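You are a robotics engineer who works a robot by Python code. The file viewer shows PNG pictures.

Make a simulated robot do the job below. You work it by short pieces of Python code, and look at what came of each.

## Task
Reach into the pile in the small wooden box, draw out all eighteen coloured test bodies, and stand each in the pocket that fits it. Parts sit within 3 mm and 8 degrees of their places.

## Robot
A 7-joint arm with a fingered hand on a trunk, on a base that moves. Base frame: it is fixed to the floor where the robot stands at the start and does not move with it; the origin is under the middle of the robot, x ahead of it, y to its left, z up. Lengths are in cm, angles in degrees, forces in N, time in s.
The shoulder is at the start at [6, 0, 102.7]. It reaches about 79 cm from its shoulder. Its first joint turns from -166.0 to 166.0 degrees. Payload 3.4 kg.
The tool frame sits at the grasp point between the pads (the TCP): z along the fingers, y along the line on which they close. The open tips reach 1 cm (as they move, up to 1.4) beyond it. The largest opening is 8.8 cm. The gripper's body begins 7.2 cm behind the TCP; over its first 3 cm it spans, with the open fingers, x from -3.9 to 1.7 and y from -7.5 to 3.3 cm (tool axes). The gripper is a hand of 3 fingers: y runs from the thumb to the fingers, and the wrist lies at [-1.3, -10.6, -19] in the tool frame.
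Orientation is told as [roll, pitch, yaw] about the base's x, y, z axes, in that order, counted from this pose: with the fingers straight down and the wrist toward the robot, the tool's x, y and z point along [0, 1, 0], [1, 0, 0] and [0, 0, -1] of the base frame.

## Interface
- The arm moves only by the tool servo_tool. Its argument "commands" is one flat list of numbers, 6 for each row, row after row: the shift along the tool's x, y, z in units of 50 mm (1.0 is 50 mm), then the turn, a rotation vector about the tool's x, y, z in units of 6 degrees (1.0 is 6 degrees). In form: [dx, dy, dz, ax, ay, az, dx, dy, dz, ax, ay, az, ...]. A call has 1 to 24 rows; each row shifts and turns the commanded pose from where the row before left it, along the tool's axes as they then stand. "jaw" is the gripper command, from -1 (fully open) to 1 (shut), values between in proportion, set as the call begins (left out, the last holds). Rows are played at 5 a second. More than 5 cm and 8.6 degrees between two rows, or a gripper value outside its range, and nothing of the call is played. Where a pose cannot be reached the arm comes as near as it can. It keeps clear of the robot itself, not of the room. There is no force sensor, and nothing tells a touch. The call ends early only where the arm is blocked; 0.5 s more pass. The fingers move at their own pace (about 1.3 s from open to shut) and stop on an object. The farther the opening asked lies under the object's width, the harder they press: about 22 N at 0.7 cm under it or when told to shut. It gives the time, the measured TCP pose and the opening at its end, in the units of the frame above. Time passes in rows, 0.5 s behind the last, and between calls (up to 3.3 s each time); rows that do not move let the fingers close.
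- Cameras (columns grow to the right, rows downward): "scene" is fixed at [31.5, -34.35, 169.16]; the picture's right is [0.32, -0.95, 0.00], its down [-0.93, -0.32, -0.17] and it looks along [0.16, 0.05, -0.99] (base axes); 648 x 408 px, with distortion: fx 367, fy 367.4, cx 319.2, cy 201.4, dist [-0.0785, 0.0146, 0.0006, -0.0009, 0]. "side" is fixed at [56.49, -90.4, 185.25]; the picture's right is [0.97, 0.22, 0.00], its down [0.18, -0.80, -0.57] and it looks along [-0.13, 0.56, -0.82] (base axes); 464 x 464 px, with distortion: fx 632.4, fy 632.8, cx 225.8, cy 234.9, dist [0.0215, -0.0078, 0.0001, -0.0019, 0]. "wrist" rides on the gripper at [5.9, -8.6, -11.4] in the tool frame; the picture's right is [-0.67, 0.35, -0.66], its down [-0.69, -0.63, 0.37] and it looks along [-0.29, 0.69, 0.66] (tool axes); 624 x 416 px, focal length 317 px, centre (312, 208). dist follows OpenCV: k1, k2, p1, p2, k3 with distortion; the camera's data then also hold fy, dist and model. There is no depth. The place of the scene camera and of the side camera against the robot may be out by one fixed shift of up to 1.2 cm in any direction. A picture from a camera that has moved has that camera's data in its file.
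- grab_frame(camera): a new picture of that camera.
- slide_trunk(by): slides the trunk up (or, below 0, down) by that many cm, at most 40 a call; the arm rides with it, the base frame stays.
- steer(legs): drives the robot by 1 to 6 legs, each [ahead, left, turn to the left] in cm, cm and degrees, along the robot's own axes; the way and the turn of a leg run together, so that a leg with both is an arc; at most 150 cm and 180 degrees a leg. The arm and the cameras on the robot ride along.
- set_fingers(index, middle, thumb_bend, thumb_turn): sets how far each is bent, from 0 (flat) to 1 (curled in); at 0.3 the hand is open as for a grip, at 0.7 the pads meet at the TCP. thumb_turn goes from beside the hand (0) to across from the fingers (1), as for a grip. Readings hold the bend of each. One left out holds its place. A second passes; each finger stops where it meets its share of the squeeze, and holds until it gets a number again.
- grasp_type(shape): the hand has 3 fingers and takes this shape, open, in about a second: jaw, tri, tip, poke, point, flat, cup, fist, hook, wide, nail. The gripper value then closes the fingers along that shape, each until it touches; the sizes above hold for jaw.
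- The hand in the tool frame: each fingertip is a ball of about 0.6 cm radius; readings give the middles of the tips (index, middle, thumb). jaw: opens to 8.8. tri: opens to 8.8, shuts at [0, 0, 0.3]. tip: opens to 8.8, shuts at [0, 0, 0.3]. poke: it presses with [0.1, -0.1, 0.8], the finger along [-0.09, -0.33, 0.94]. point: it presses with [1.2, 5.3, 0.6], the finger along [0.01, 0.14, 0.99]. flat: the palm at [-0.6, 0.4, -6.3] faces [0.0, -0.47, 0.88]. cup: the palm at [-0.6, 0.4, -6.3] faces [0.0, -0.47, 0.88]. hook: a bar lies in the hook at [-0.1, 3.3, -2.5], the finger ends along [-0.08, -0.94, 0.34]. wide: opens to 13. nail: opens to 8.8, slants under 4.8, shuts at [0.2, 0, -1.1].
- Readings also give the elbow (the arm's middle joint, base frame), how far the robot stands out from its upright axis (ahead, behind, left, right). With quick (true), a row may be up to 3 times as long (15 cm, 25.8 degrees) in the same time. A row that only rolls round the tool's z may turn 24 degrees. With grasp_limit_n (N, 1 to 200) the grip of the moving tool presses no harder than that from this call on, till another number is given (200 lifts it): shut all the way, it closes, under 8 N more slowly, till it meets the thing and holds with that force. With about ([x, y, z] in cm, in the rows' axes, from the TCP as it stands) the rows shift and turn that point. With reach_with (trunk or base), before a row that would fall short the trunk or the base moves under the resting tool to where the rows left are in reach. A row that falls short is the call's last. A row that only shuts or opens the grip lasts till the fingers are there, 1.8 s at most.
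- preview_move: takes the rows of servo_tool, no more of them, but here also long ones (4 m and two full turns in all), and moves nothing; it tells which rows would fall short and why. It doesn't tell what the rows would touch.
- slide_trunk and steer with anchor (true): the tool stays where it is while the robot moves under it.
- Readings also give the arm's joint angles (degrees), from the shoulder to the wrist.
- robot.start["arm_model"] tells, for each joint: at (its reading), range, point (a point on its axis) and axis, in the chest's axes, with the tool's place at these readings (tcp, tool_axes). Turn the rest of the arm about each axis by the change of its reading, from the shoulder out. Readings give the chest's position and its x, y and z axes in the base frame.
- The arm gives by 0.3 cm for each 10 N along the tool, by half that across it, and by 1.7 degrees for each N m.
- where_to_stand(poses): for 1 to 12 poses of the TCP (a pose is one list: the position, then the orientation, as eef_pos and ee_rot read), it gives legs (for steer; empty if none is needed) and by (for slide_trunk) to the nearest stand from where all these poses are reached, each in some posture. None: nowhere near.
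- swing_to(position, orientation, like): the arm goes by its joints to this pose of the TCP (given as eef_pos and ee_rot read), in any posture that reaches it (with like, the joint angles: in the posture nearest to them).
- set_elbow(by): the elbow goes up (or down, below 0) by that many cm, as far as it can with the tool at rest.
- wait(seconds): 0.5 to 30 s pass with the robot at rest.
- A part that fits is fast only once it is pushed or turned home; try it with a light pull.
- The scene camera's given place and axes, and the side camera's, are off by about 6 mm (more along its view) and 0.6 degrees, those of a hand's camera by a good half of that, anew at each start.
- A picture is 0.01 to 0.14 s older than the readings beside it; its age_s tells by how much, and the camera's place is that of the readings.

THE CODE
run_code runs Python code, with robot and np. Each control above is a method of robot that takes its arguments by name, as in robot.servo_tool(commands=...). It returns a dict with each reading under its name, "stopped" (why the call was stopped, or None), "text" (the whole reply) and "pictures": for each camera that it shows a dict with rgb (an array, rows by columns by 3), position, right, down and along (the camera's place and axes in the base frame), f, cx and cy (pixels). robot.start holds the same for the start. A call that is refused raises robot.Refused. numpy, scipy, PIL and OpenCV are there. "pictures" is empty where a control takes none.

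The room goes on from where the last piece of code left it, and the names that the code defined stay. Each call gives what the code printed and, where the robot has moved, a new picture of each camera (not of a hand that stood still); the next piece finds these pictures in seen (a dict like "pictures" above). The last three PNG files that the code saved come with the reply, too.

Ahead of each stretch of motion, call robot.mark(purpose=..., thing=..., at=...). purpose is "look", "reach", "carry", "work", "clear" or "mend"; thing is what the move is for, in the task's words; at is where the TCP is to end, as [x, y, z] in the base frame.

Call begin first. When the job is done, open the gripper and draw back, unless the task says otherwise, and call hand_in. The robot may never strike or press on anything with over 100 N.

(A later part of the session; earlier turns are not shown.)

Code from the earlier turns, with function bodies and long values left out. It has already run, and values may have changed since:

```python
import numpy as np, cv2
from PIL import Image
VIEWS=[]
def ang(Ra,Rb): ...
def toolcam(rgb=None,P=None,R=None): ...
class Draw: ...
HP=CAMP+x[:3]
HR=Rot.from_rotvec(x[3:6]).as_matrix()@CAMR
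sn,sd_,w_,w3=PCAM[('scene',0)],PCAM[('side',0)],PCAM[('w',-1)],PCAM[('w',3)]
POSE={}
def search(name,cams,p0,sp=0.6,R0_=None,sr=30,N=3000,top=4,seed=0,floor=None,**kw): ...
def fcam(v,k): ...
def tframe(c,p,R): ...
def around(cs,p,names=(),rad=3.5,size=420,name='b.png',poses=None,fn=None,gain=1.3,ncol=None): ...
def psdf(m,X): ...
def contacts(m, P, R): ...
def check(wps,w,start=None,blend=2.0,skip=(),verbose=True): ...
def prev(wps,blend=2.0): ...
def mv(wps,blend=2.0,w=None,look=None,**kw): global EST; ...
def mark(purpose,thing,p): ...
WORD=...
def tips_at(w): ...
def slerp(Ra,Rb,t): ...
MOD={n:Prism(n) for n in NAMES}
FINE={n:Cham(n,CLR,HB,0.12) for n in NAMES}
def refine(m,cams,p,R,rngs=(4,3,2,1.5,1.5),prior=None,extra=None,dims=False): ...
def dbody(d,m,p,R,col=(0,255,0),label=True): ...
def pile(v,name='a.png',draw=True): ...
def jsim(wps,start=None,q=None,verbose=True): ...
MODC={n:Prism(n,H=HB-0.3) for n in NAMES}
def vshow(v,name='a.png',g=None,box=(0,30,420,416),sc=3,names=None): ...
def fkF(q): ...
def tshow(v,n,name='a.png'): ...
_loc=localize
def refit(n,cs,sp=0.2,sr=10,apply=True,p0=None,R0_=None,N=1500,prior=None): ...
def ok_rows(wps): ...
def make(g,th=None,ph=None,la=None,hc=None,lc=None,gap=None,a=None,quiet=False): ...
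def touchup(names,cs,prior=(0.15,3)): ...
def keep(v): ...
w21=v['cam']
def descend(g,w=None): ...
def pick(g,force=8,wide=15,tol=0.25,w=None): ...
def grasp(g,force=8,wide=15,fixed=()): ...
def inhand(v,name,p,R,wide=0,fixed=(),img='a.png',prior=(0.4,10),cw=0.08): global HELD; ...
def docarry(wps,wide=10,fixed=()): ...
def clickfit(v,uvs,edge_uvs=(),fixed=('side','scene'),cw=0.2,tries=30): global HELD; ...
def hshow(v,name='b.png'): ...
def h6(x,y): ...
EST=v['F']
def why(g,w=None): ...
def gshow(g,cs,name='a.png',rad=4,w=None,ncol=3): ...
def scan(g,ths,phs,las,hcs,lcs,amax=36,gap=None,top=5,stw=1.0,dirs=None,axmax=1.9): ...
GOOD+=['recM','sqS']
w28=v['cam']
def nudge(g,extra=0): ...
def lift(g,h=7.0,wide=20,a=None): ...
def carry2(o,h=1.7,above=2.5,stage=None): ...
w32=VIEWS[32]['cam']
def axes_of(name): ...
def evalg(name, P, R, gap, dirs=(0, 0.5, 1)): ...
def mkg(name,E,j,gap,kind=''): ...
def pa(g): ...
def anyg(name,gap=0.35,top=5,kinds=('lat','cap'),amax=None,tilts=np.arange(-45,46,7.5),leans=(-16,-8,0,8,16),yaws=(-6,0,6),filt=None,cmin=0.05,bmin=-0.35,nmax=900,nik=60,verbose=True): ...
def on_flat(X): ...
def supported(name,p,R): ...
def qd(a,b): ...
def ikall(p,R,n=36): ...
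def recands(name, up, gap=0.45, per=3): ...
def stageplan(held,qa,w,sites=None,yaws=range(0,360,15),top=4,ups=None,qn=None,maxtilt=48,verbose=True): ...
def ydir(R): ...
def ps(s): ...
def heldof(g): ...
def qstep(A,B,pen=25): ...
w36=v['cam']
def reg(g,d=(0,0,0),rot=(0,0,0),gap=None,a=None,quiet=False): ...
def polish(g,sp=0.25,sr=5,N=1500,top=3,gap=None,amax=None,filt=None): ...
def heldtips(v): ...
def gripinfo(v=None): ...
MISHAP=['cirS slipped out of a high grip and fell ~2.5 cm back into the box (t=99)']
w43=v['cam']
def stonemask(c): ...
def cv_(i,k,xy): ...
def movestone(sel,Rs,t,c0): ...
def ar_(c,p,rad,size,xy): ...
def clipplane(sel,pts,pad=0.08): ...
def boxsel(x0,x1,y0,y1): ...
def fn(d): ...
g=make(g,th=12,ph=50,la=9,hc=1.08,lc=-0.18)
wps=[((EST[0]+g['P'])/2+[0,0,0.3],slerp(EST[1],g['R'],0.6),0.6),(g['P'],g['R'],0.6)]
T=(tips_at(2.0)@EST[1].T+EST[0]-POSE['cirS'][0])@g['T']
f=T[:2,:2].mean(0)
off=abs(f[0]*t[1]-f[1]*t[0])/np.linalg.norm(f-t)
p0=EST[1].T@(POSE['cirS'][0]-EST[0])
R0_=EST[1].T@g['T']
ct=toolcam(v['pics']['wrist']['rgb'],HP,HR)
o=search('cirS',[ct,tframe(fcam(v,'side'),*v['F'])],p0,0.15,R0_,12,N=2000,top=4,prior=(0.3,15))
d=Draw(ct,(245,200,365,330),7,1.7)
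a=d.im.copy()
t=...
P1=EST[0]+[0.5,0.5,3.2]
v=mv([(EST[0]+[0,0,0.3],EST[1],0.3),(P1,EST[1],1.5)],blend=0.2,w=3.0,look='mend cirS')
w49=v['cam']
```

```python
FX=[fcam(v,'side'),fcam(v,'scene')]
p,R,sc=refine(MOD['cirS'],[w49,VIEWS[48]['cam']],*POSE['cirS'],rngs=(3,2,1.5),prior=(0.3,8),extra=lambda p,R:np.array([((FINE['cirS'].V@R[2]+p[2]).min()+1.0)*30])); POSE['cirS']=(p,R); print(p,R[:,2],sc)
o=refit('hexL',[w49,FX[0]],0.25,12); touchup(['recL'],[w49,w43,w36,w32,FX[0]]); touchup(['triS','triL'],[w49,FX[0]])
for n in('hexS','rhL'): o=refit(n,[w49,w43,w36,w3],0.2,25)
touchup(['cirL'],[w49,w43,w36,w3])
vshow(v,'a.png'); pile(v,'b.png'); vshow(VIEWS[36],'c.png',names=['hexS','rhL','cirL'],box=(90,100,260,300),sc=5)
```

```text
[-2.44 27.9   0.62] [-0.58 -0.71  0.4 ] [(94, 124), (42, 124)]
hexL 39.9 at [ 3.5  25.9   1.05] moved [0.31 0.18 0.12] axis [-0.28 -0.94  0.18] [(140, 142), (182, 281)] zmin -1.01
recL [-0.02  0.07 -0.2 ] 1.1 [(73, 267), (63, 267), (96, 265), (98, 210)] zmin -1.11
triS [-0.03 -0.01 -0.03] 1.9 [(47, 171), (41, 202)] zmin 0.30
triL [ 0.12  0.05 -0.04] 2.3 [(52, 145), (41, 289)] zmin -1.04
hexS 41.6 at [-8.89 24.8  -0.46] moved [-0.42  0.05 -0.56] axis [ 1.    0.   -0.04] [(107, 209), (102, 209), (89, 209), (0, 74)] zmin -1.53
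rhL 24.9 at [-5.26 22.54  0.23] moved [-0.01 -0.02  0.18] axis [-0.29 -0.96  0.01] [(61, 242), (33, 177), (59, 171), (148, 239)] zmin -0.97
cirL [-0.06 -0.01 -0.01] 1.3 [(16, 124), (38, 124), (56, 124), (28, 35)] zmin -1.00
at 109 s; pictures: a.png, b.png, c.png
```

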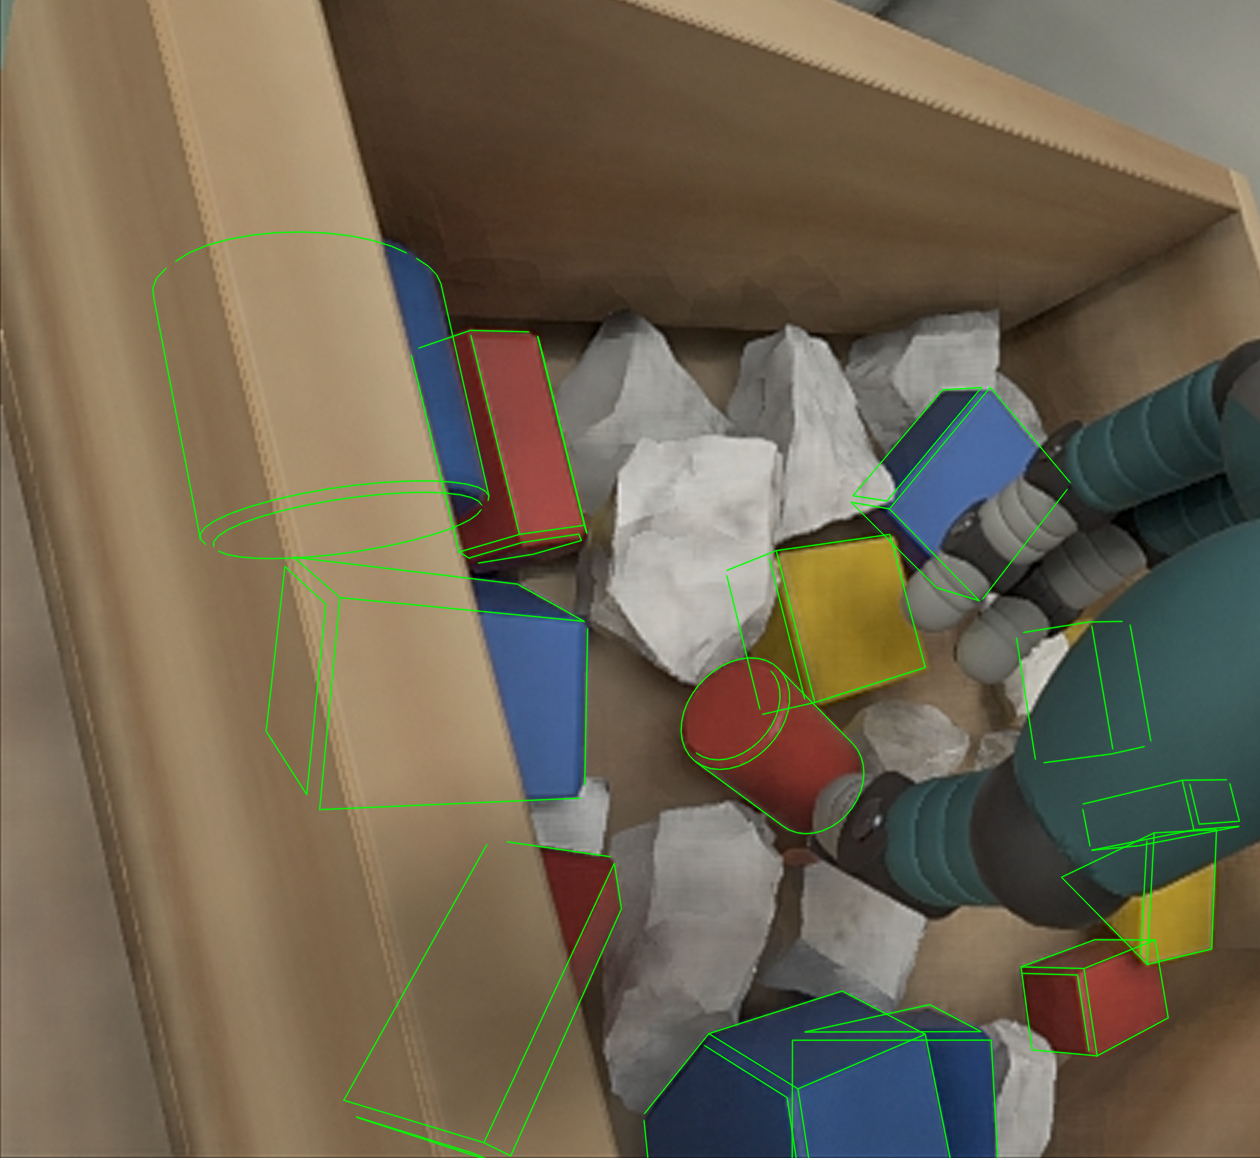

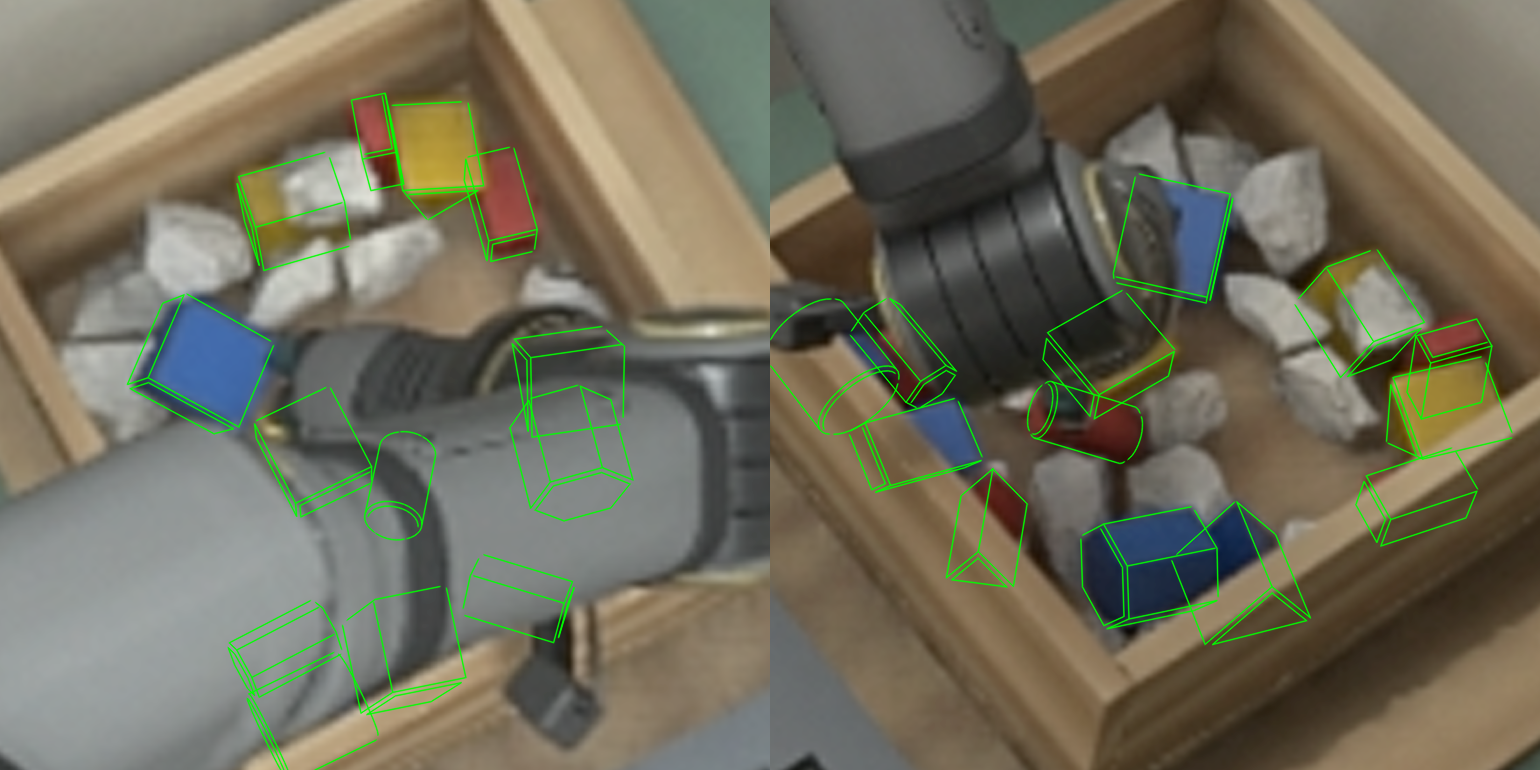

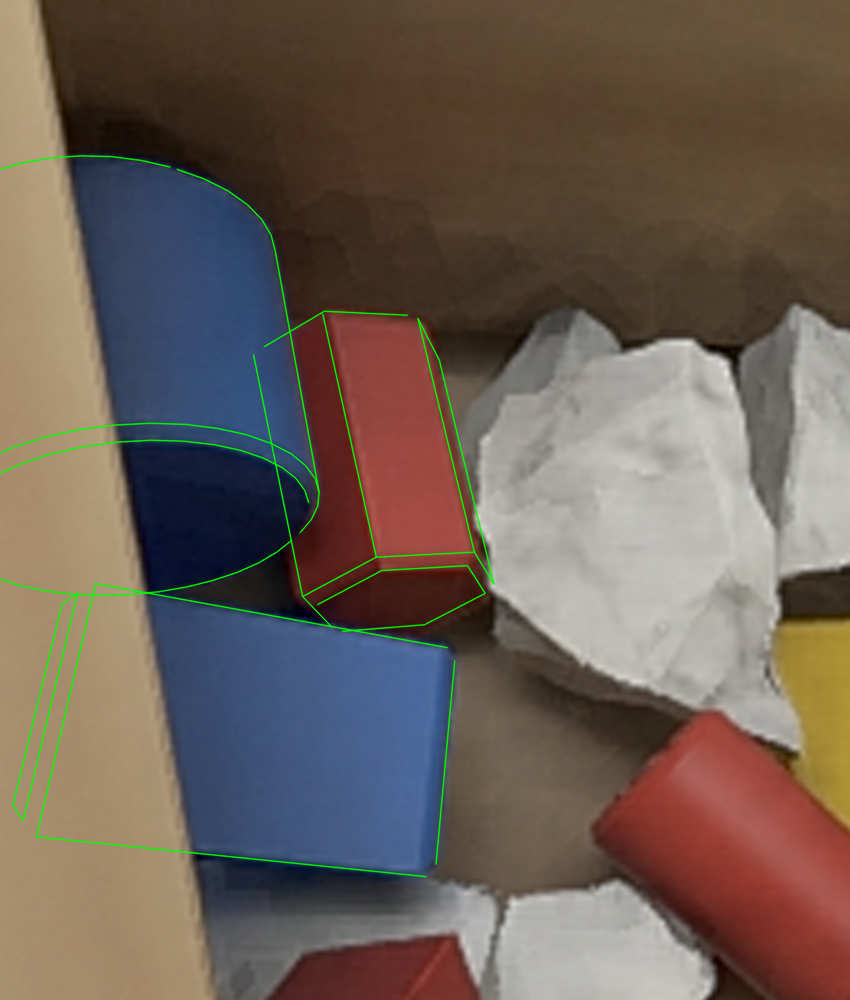

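```python
def flatref(n,cs,up=None,z0=-1.0,p=None,R=None,rngs=(4,3,2,1.5)):
    m=MOD[n]; p,R=(POSE[n] if p is None else (p,R))
    if m.kind=='cir': ex=lambda p,R:np.array([(p[2]-z0-m.h[0])*60,R[2,2]*150])
    else:
        i=(m.N[:m.n]@R[2]).argmin(); ex=lambda p,R:np.r_[(p[2]-z0-m.h[i])*60,(R@m.N[i])[:2]*150]
    for it in range(2): p,R,sc=refine(m,cs,p,R,rngs=rngs,prior=(0.6,10),extra=ex)
    print(n,p,'moved',p-POSE[n][0],'axis',R[:,2],sc); POSE[n]=(p,R)
c_=w43.p; p,R=POSE['hexS']; POSE['hexS']=(c_+(p-c_)*(0-c_[2])/(p[2]-c_[2]),R); flatref('hexS',[w49,w43,w36]); flatref('rhL',[w49,w43,w36,w3]); flatref('cirL',[w49,w43,w36,w3])
for n in('hexL','triL','recL'): 
    if n in GOOD: GOOD.remove(n)
OFF=np.zeros(3)
G_=anyg('recL',top=6,gap=0.4)
for g in G_[:2]: S=stageplan(heldof(g),g['qa'],g['w'],top=4)
```

```text
hexS [-8.56 24.56 -0.02] moved [ 0.05 -0.   -0.02] axis [ 1.   -0.03  0.  ] [(56, 165), (117, 165), (74, 209)]
rhL [-5.26 22.54  0.21] moved [-0.    0.01 -0.03] axis [-0.29 -0.96  0.  ] [(62, 242), (32, 177), (56, 171), (149, 239)]
cirL [-9.32 21.87  0.73] moved [-0.    0.01 -0.02] axis [ 1.   -0.03  0.  ] [(16, 124), (38, 124), (56, 124), (26, 35)]
recL lat s1.25 P [-5.95 35.66  1.31] w3.86 ang [8, 8, 8] 8 clr [0.44 0.3  0.49 0.32] ydir132 tilt-13 lean20 axis [-0.96 -0.04 -0.27] [-17, 63, 2, 68, 42, 92, -126]
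recL lat s1.21 P [-5.98 35.63  1.31] w3.87 ang [10, 10, 10] 10 clr [0.4  0.41 0.36 0.31] ydir138 tilt-4 lean21 axis [-0.98 -0.12 -0.14] [-16, 59, 3, 74, 43, 88, -136]
recL lat s1.19 P [-6.08 35.42  1.49] w3.87 ang [10, 10, 10] 10 clr [0.55 0.32 0.67 0.36] ydir139 tilt-11 lean22 axis [-0.95 -0.14 -0.27] [-18, 64, 1, 65, 41, 96, -130]
recL lat s1.14 P [-5.99 35.64  1.31] w3.86 ang [8, 8, 8] 10 clr [0.44 0.19 0.42 0.32] ydir131 tilt-7 lean20 axis [-0.99 -0.02 -0.14] [-14, 57, 4, 78, 44, 84, -132]
recL cap s1.06 P [-6.24 34.8   1.68] w3.23 ang [0, 0, 0] 11 clr [ 1.24  1.51 -0.    0.29] ydir-140 tilt22 lean-1 axis [ 0. -1.  0.] [-33, 57, -5, 68, 16, 96, 158]
recL lat s1.04 P [-5.95 35.71  1.32] w4.02 ang [16, 16, 16] 16 clr [0.44 0.51 0.15 0.33] ydir136 tilt-20 lean13 axis [-0.92 -0.11 -0.38] [-23, 65, -1, 60, 37, 96, -119]
498 (0.0, 9.0) yaw 300 up 180 c1.2 tip0.00 ydir 32>30>-90 G [90.0, -40.0, 0.0, 0.7, 0.45] ang [0, 2] tip0.32 c1.0 pc0.6 [10, 31, -11, 113, 60, 44, -92] [28, 52, -3, 94, 63, 74, -83] [-8, 53, -3, 81, -31, 88, 96]
501 (-6.2, 8.8) yaw 330 up 180 c1.2 tip0.00 ydir 62>60>90 G [90.0, -40.0, 0.0, 0.7, 0.45] ang [0, 2] tip0.32 c1.0 pc0.6 [10, 31, -11, 114, 47, 56, -109] [24, 55, -3, 87, 43, 88, -90] [34, 27, 0, 135, -98, -53, -31]
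503 (9.6, 11.6) yaw 270 up 180 c1.2 tip0.00 ydir 2>-0>-90 G [90.0, -40.0, 0.0, 0.7, 0.45] ang [0, 2] tip0.32 c1.0 pc0.6 [0, 37, -12, 104, 68, 27, -62] [17, 49, -7, 101, 95, 57, -81] [-8, 53, -3, 81, 149, -88, -84]
503 (0.0, 9.0) yaw 270 up 180 c1.2 tip0.00 ydir 2>-0>-90 G [90.0, -40.0, 0.0, 0.7, 0.45] ang [0, 2] tip0.32 c1.0 pc0.6 [23, 23, 6, 127, 76, 21, -84] [36, 40, 2, 120, 89, 56, -94] [-8, 53, -3, 81, 149, -88, -84]
488 (0.0, 9.0) yaw 300 up 180 c1.2 tip0.13 ydir 37>30>-90 G [90.0, -40.0, 0.0, 0.7, 0.45] ang [0, 2] tip0.32 c1.0 pc0.6 [6, 29, -13, 116, 62, 41, -100] [28, 52, -3, 94, 63, 74, -83] [-8, 53, -3, 81, -31, 88, 96]
492 (9.6, 11.6) yaw 285 up 180 c1.2 tip0.13 ydir 22>15>-90 G [90.0, -40.0, 0.0, 0.7, 0.45] ang [0, 2] tip0.32 c0.8 pc0.6 [1, 39, -11, 98, 59, 33, -74] [21, 56, -4, 86, 77, 64, -73] [-8, 53, -3, 81, 149, -88, -84]
493 (-6.2, 8.8) yaw 330 up 180 c1.2 tip0.13 ydir 67>60>90 G [90.0, -40.0, 0.0, 0.7, 0.45] ang [0, 2] tip0.32 c1.0 pc0.6 [7, 28, -14, 118, 49, 53, -119] [24, 55, -3, 87, 43, 88, -90] [34, 27, 0, 135, -98, -53, -31]
493 (6.0, 9.3) yaw 300 up 180 c1.2 tip0.13 ydir 37>30>-90 G [90.0, -40.0, 0.0, 0.7, 0.45] ang [0, 2] tip0.32 c0.7 pc0.6 [8, 38, -9, 100, 55, 42, -89] [26, 60, -1, 77, 61, 75, -73] [-8, 53, -3, 81, -31, 88, 96]
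at 109 s; pictures: none, as the robot has not moved
```

```python
def margins(g,P=None,R=None):
    n=g['name']; p,Rb=POSE[n]; P=g['P'] if P is None else P; R=g['R'] if R is None else R; Pb=((P-p)@Rb)[None]; Rr=(Rb.T@R)[None]; _,w,an,C,y=contacts(MODC[n],Pb,Rr); mg=[]
    for ax in(0,2):
        for sg in(1,-1):
            dd=np.zeros((10,3)); dd[:,ax]=sg*np.arange(1,11)*0.1; a2=contacts(MODC[n],Pb+dd@Rr[0].T,np.repeat(Rr,10,0))[2].max(1); mg.append(0.1*int((np.cumsum(a2>max(20,an.max()+6))==0).sum()))
    print('w%.2f'%w[0],'ang',an[0].round(),'margin +x-x+z-z',np.round(mg,1),'balls in body',C[0].round(2).tolist(),'dy %.2f'%(y[0,0]-y[0,1]))
g=G_[0]; margins(g); why(g); margins(G_[1]); why(G_[1])
G2=polish(g,sp=0.25,sr=np.array([4,4,2]),amax=9,filt=lambda P,R:np.abs((R@np.array([0,1.,0]))@POSE['recL'][1][:,2])<0.06)
for h in G2: margins(h)
gshow(G2[0],[w49,w36,w32,w28,w21,FX[1]],'a.png',4)
```

```text
w3.86 ang [8. 8. 8.] margin +x-x+z-z [1.  0.3 1.  0.6] balls in body [[-0.12, 2.51, 0.07], [0.25, 2.51, 1.43], [-0.68, -2.51, 0.73]] dy 0.00
   static 0.44 back 0.0 sphere 2 [-4.21 33.6   0.06];   bodies 0.30 back 0.0 sphere 20 [-3.85 33.52  0.76];   self 0.31 back 0.0 sphere 20 [-3.85 33.52  0.76];   stones 0.49 back 0.0 sphere 0 [-8.24 37.33  2.18]; a [ 0.41 -0.09  0.91]
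w3.87 ang [10. 10. 10.] margin +x-x+z-z [1.  0.5 1.  0.6] balls in body [[-0.07, 2.51, -0.16], [0.12, 2.51, 1.24], [-0.63, -2.51, 0.94]] dy 0.15
   static 0.40 back 0.0 sphere 2 [-4.04 33.78  0.02];   bodies 0.41 back 0.0 sphere 20 [-3.74 33.63  0.74];   self 0.30 back 0.0 sphere 20 [-3.74 33.63  0.74];   stones 0.36 back 0.0 sphere 0 [-8.41 37.13  2.11]; a [ 0.32 -0.18  0.93]
recL lat s1.47 P [-5.84 35.65  1.44] w3.84 ang [6, 6, 6] 13 clr [0.46 0.32 0.51 0.32] ydir133 tilt-8 lean23 axis [-0.98 -0.05 -0.18] [-17, 63, 2, 68, 42, 92, -126]
recL lat s1.47 P [-5.95 35.66  1.31] w3.86 ang [8, 8, 8] 8 clr [0.44 0.3  0.49 0.32] ydir132 tilt-13 lean20 axis [-0.96 -0.04 -0.27] [-17, 63, 2, 68, 42, 92, -126]
recL lat s1.46 P [-5.87 35.73  1.31] w3.86 ang [7, 7, 7] 14 clr [0.4  0.37 0.39 0.32] ydir132 tilt-15 lean21 axis [-0.95 -0.03 -0.3 ] [-17, 63, 2, 68, 42, 92, -126]
w3.84 ang [6. 6. 6.] margin +x-x+z-z [1.  0.2 1.  0.6] balls in body [[-0.31, 2.51, 0.15], [-0.08, 2.51, 1.54], [-0.71, -2.51, 0.86]] dy 0.04
w3.86 ang [8. 8. 8.] margin +x-x+z-z [1.  0.3 1.  0.6] balls in body [[-0.12, 2.51, 0.07], [0.25, 2.51, 1.43], [-0.68, -2.51, 0.73]] dy 0.00
w3.86 ang [7. 7. 7.] margin +x-x+z-z [1.  0.2 1.  0.7] balls in body [[-0.16, 2.51, 0.2], [0.24, 2.51, 1.56], [-0.64, -2.51, 0.81]] dy -0.01
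at 109 s; pictures: a.png
```

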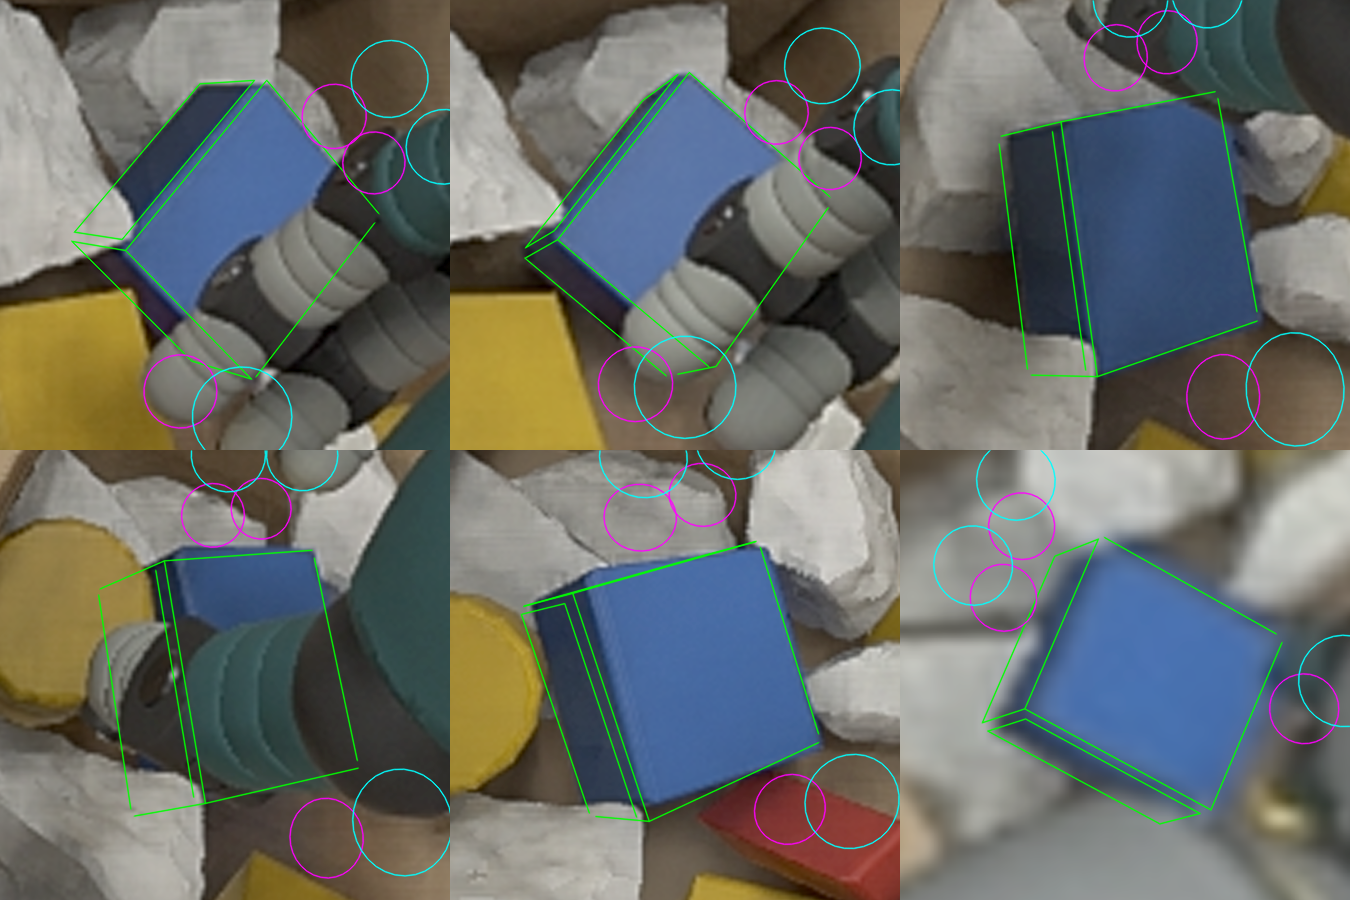

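```python
g=reg(G_[0],d=(0.15,0,0)); margins(g)
pre=g['P']+g['a']*4.2; wps=[((EST[0]+pre)/2+[0,0,1.0],slerp(EST[1],g['R'],0.5)),(pre,g['R'],3.0)]; c=check(wps,g['w']+0.8); jsim(wps); prev(wps)
if c>0.3: TARGET='recL'; mark('reach',WORD['recL'],g['P']); v=mv(wps,w=g['w']+0.8,look='pre recL'); w50=v['cam']; vshow(v,g=g)
```

```text
recL lat s1.33 P [-6.05 35.55  1.35] w3.86 ang [8, 8, 8] 8 clr [0.47 0.2  0.48 0.33] ydir132 tilt-13 lean20 axis [-0.96 -0.04 -0.27] [-17, 63, 2, 68, 42, 92, -126]
w3.86 ang [8. 8. 8.] margin +x-x+z-z [1.  0.5 1.  0.6] balls in body [[-0.16, 2.51, -0.07], [0.21, 2.51, 1.29], [-0.72, -2.51, 0.59]] dy 0.00
{'static': '1.95@29/30 s13', 'bodies': '2.17@5/30 s2', 'stones': '1.42@0/30 s2'}
jsim step 9 travel [6, 27, 14, 39, 8, 33, 22] end [-17, 60, 0, 64, 43, 98, -123] margin 17
every row is in reach
rows 6 t 110.4 at [-4.21 35.26  5.15] err [ 0.13  0.07 -0.01] deg 0.16 w 4.52 q [-20, 61, -4, 62, 47, 100, -123]
loc n=48/61 F [-4.2  35.32  5.15] vs reading [-0.02  0.05 -0.07] sd [0.11 0.14 0.05]
view 50 true-cmd [ 0.15  0.13 -0.02] [-0.12  0.03 -0.14]
at 110 s; pictures: scene, wrist, side, a.png
```

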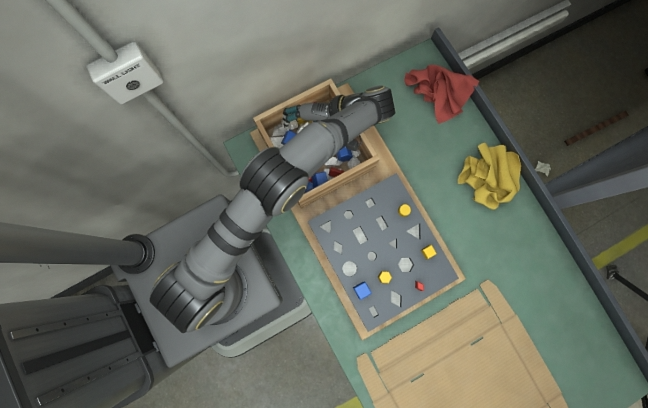

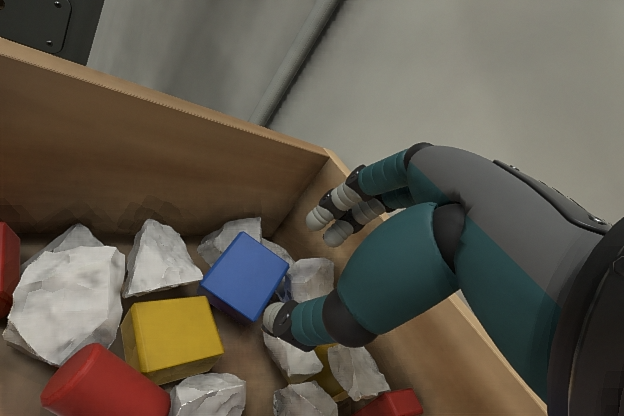

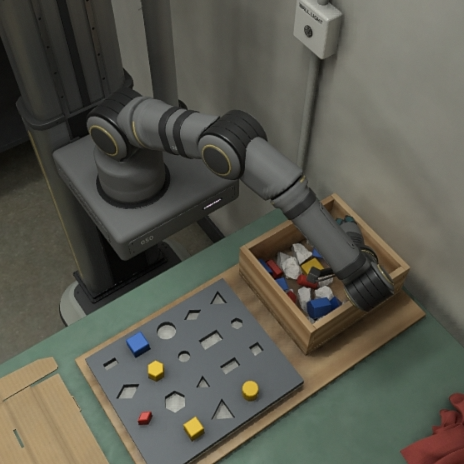

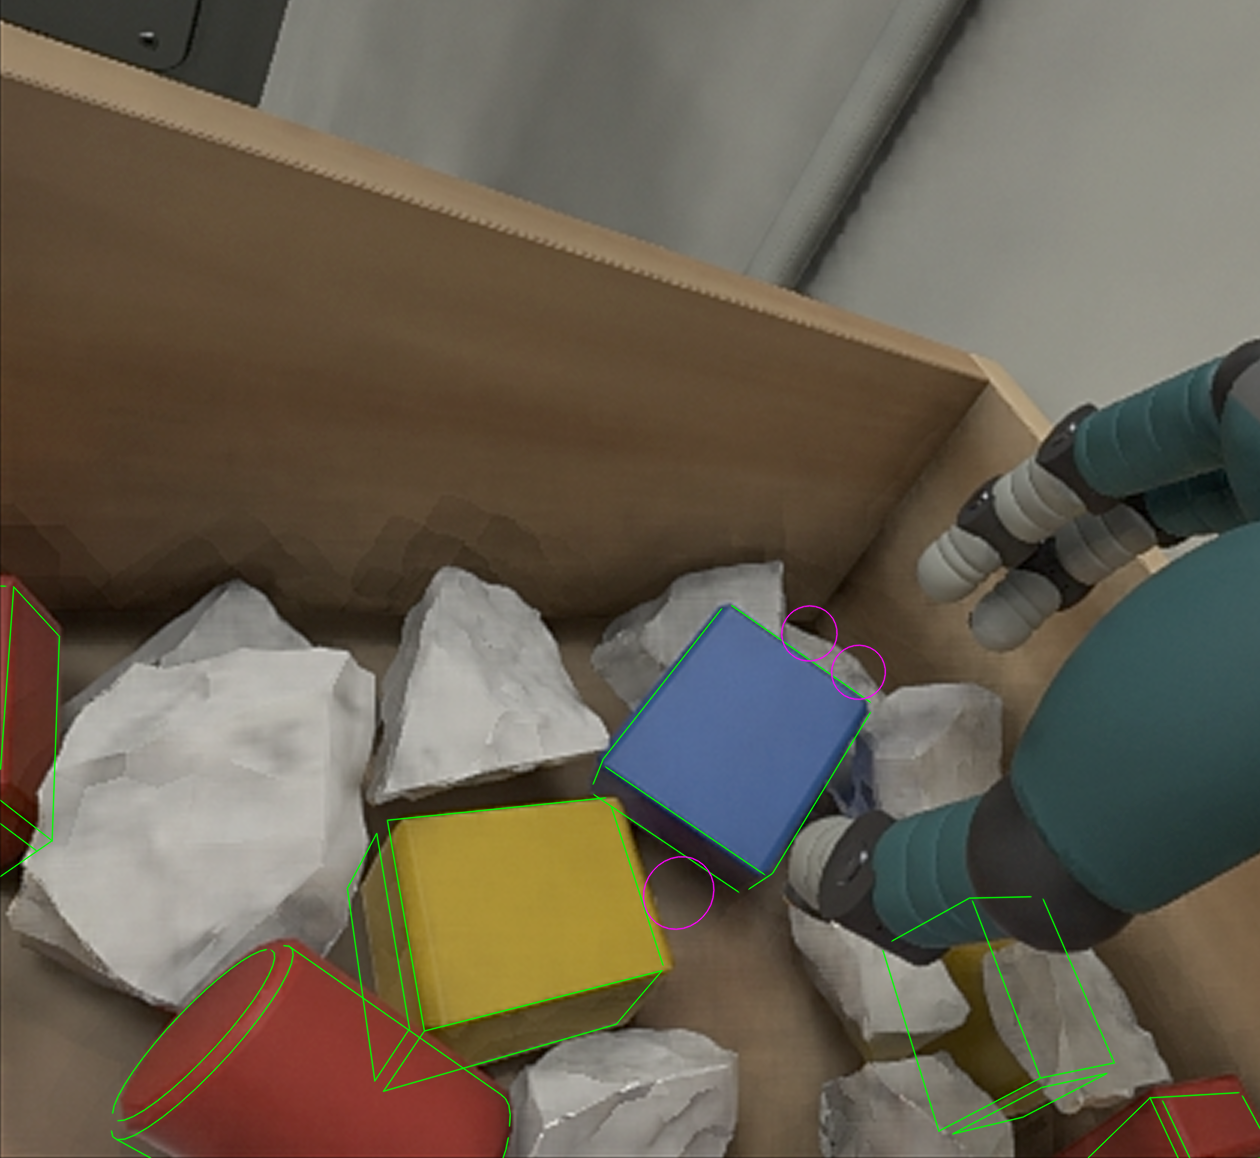

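```python
TARGET=None; _loc(v,v['F'],use=['cirS','recL','recM','hexS'],ps=0.18); v['cam'].occ=v['hm']; w50=v['cam']; EST=v['F']; TARGET='recL'
touchup(['recL'],[w50,w49,w43,w36,w32,FX[1]]); flatref('recM',[w50,w49,w43]); touchup(['cirS'],[w50,w49]); keep(v)
GOOD+=['recM','hexS']
g=reg(g); margins(g); why(g)
```

```text
loc n=133/181 F [-4.15 35.27  5.17] vs reading [ 0.03 -0.01 -0.05] sd [0.02 0.02 0.01]
recL [ 0.05 -0.15  0.08] 5.3 [(81, 171), (92, 267), (59, 265), (78, 265)] zmin -0.90
recM [-4.45 30.86 -0.15] moved [0.05 0.12 0.01] axis [ 0.04  1.   -0.  ] [(138, 223), (107, 176), (29, 227)]
cirS [-0.03 -0.    0.03] 3.5 [(78, 87), (72, 124)] zmin -0.99
recL lat s1.03 P [-6.03 35.44  1.45] w3.86 ang [8, 8, 8] 8 clr [ 0.82 -0.    0.35  0.33] ydir131 tilt-14 lean15 axis [-0.96 -0.04 -0.27] [-17, 63, 2, 68, 42, 92, -126]
w3.86 ang [8. 8. 8.] margin +x-x+z-z [1.  0.5 1.  0.6] balls in body [[-0.16, 2.51, -0.07], [0.21, 2.51, 1.29], [-0.72, -2.51, 0.59]] dy 0.00
   static 0.82 back 0.0 sphere 2 [-4.27 33.26  0.44];   bodies -0.00 back 0.0 sphere 2 [-4.27 33.26  0.44];   self 0.33 back 0.6 sphere 2 [-4.05 33.25  1.  ];   stones 0.35 back 0.0 sphere 0 [-8.33 37.21  2.07]; a [ 0.36 -0.03  0.93]
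at 110 s; pictures: none, as the robot has not moved
```

```python
around([w50,w49,w43,w36,w32,VIEWS[44]['cam']],POSE['recL'][0],['recL'],3.2,560,'a.png',ncol=3,gain=1.9);
```

```text
at 110 s; pictures: a.png
```

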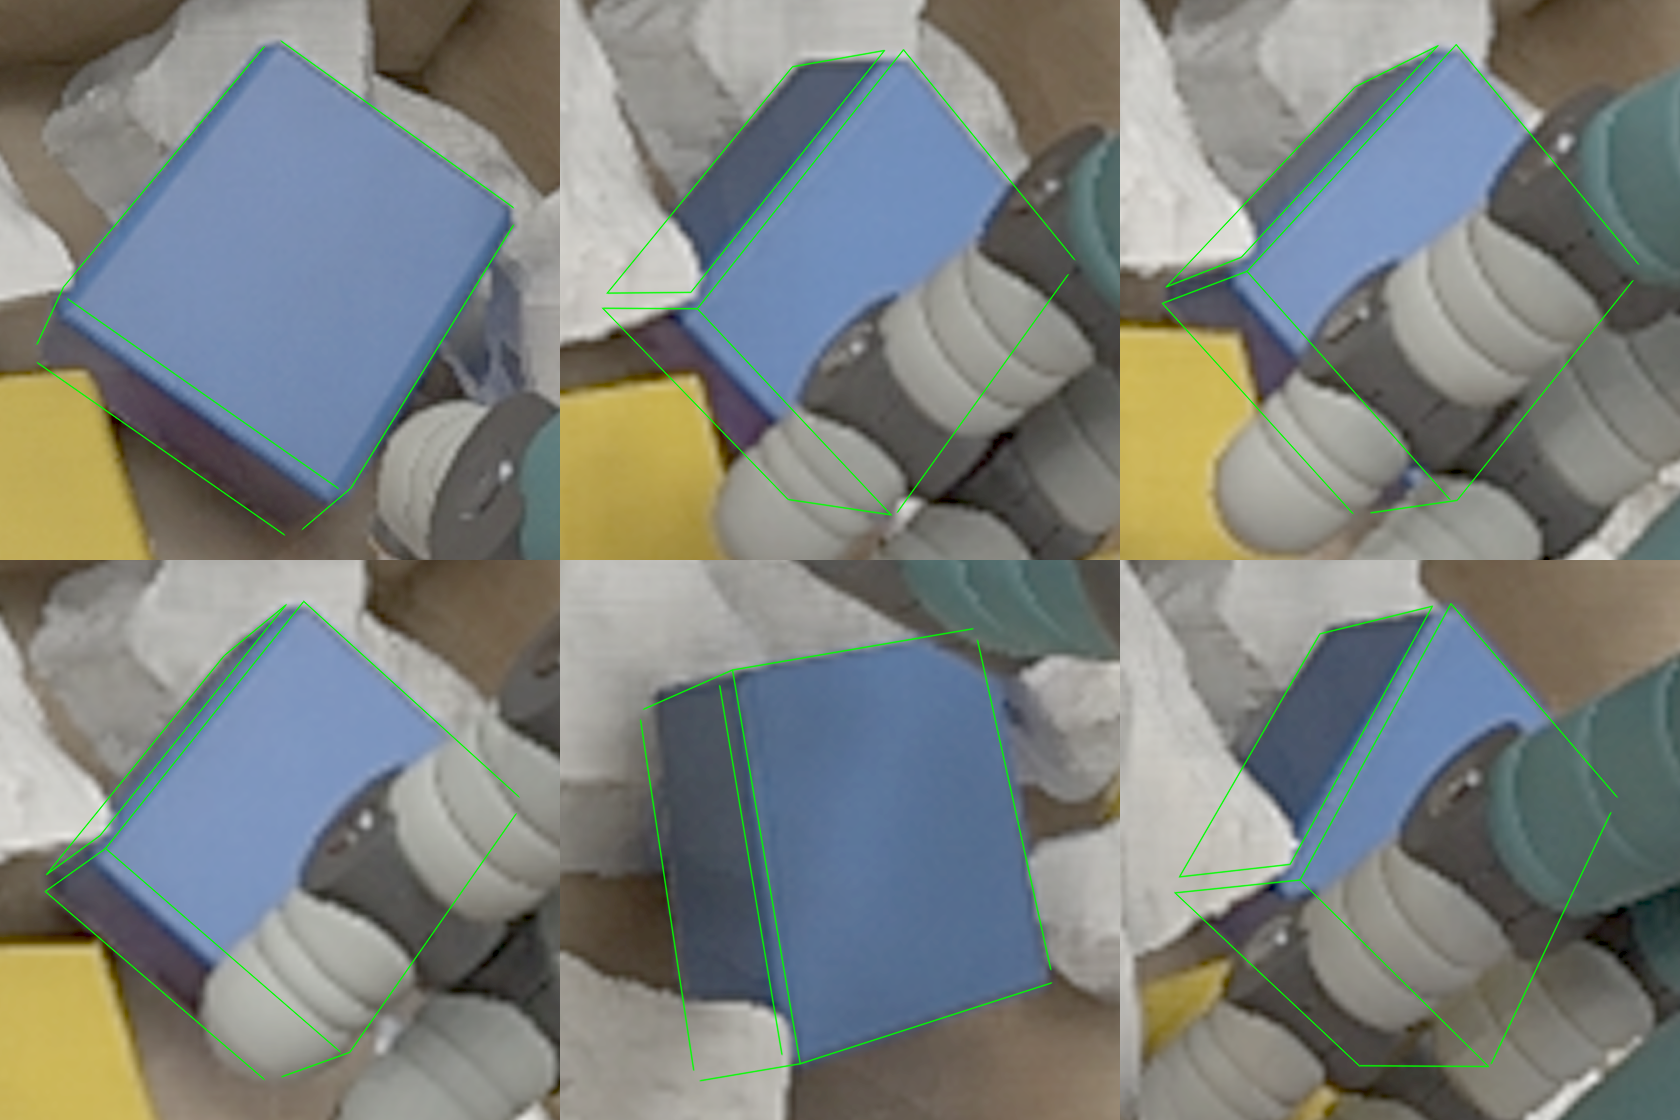

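```python
def floorref(n,cs,z0=-1.0,prior=(0.3,8),rngs=(3,2,1.5,1.2)):
    p,R,sc=refine(MOD[n],cs,*POSE[n],rngs=rngs,prior=prior,extra=lambda p,R:np.array([((FINE[n].V@R[2]+p[2]).min()-z0)*60])); print(n,p,'moved',p-POSE[n][0],'%.1f'%ang(R,POSE[n][1]),R[2],sc); POSE[n]=(p,R)
floorref('recL',[w50,w49,w43,w36,w32,VIEWS[44]['cam']])
g=reg(g); G2=polish(g,sp=0.2,sr=np.array([4,4,2]),amax=9,filt=lambda P,R:(np.abs((R@np.array([0,1.,0]))@POSE['recL'][1][:,2])<0.06)&(np.abs((P-POSE['recL'][0])@POSE['recL'][1][:,2])<0.62))
for h in G2: margins(h)
```

```text
recL [-6.64 35.27  0.8 ] moved [-0.03  0.05 -0.04] 2.6 [-0.9   0.43  0.01] [(79, 171), (97, 267), (55, 265), (81, 265), (83, 210), (93, 267)]
recL lat s1.00 P [-6.05 35.46  1.4 ] w3.86 ang [8, 8, 8] 8 clr [ 0.65 -0.02  0.42  0.33] ydir131 tilt-14 lean18 axis [-0.96 -0.04 -0.27] [-17, 63, 2, 68, 42, 92, -126]
recL lat s1.11 P [-6.02 35.39  1.54] w3.85 ang [7, 7, 7] 7 clr [0.73 0.04 0.65 0.34] ydir132 tilt-16 lean19 axis [-0.94 -0.06 -0.33] [-17, 63, 2, 68, 42, 92, -126]
recL lat s1.08 P [-6.03 35.45  1.42] w3.83 ang [6, 6, 6] 6 clr [0.47 0.02 0.6  0.29] ydir132 tilt-16 lean21 axis [-0.95 -0.06 -0.32] [-17, 63, 2, 68, 42, 92, -126]
recL lat s1.08 P [-5.99 35.43  1.5 ] w3.84 ang [6, 6, 6] 6 clr [0.54 0.01 0.6  0.32] ydir132 tilt-16 lean20 axis [-0.95 -0.05 -0.32] [-17, 63, 2, 68, 42, 92, -126]
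w3.85 ang [7. 7. 7.] margin +x-x+z-z [1.  0.6 1.  0.5] balls in body [[-0.42, 2.51, -0.15], [0.03, 2.51, 1.19], [-0.82, -2.51, 0.6]] dy 0.03
w3.83 ang [6. 6. 6.] margin +x-x+z-z [1.  0.6 1.  0.7] balls in body [[-0.35, 2.51, -0.12], [0.09, 2.51, 1.22], [-0.62, -2.51, 0.62]] dy 0.04
w3.84 ang [6. 6. 6.] margin +x-x+z-z [1.  0.5 1.  0.6] balls in body [[-0.42, 2.51, -0.08], [0.01, 2.51, 1.26], [-0.72, -2.51, 0.62]] dy 0.03
at 110 s; pictures: none, as the robot has not moved
```

```python
g=reg(G2[1],d=(-0.15,0,-0.05),gap=0.33); margins(g); g['P']=g['P']+g['R'][:,1]*0.05
v=pick(g,w=g['w']+0.7)
```

```text
recL lat s1.20 P [-5.9  35.54  1.42] w3.83 ang [6, 6, 6] 6 clr [0.37 0.15 0.47 0.24] ydir132 tilt-16 lean21 axis [-0.95 -0.06 -0.32] [-17, 63, 2, 68, 42, 92, -126]
w3.83 ang [6. 6. 6.] margin +x-x+z-z [1.  0.4 1.  0.7] balls in body [[-0.34, 2.51, 0.04], [0.09, 2.51, 1.38], [-0.62, -2.51, 0.78]] dy 0.04
{'static': '0.58@19/20 s2', 'bodies': '0.18@19/20 s20', 'stones': '0.50@15/20 s1'}
rows 4 t 111.6 at [-5.93 35.59  1.42] err [ 0.01  0.01 -0.02] deg 0.34 w 4.53 q [-22, 65, -5, 64, 47, 97, -126]
loc n=76/97 F [-5.9  35.63  1.38] vs reading [ 0.05  0.03 -0.04] sd [0.02 0.03 0.02]
view 51 true-cmd [ 0.03  0.05 -0.06] [ 0.01 -0.09  0.07]
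off plan [-0.07 -0.    0.04] 0.1 deg
tips [[0.48, 2.92, 0.31], [-0.97, 2.84, 0.25], [-0.01, -2.97, 0.18]]
grip t 112.9 w 3.44 [[0.55, 2.2, 0.31], [-1.01, 2.28, 0.29], [-0.02, -2.38, 0.12]] [0.55, 0.54, 0.54, 1.0]
loc n=85/103 F [-5.91 35.65  1.35] vs reading [ 0.04  0.04 -0.06] sd [0.02 0.02 0.02]
view 52 true-cmd [-0.01  0.02 -0.04] [ 0.01 -0.09  0.03]
inhand [0.46 0.1  0.82] shift [-0.14  0.1   0.03] rot [ 0.85  4.76 -4.09] [(129, 265)] gaps [-0.02 -0.07 -0.12]
tips in body [[-0.3, 2.49, 0.11], [0.02, 2.44, 1.48], [-0.69, -2.39, 0.55]] axis in tool [-0.97  0.01 -0.24] tips [[0.55, 2.2, 0.31], [-1.01, 2.28, 0.29], [-0.02, -2.38, 0.12]]
at 113 s; pictures: scene, wrist, side, c.png, a.png
```

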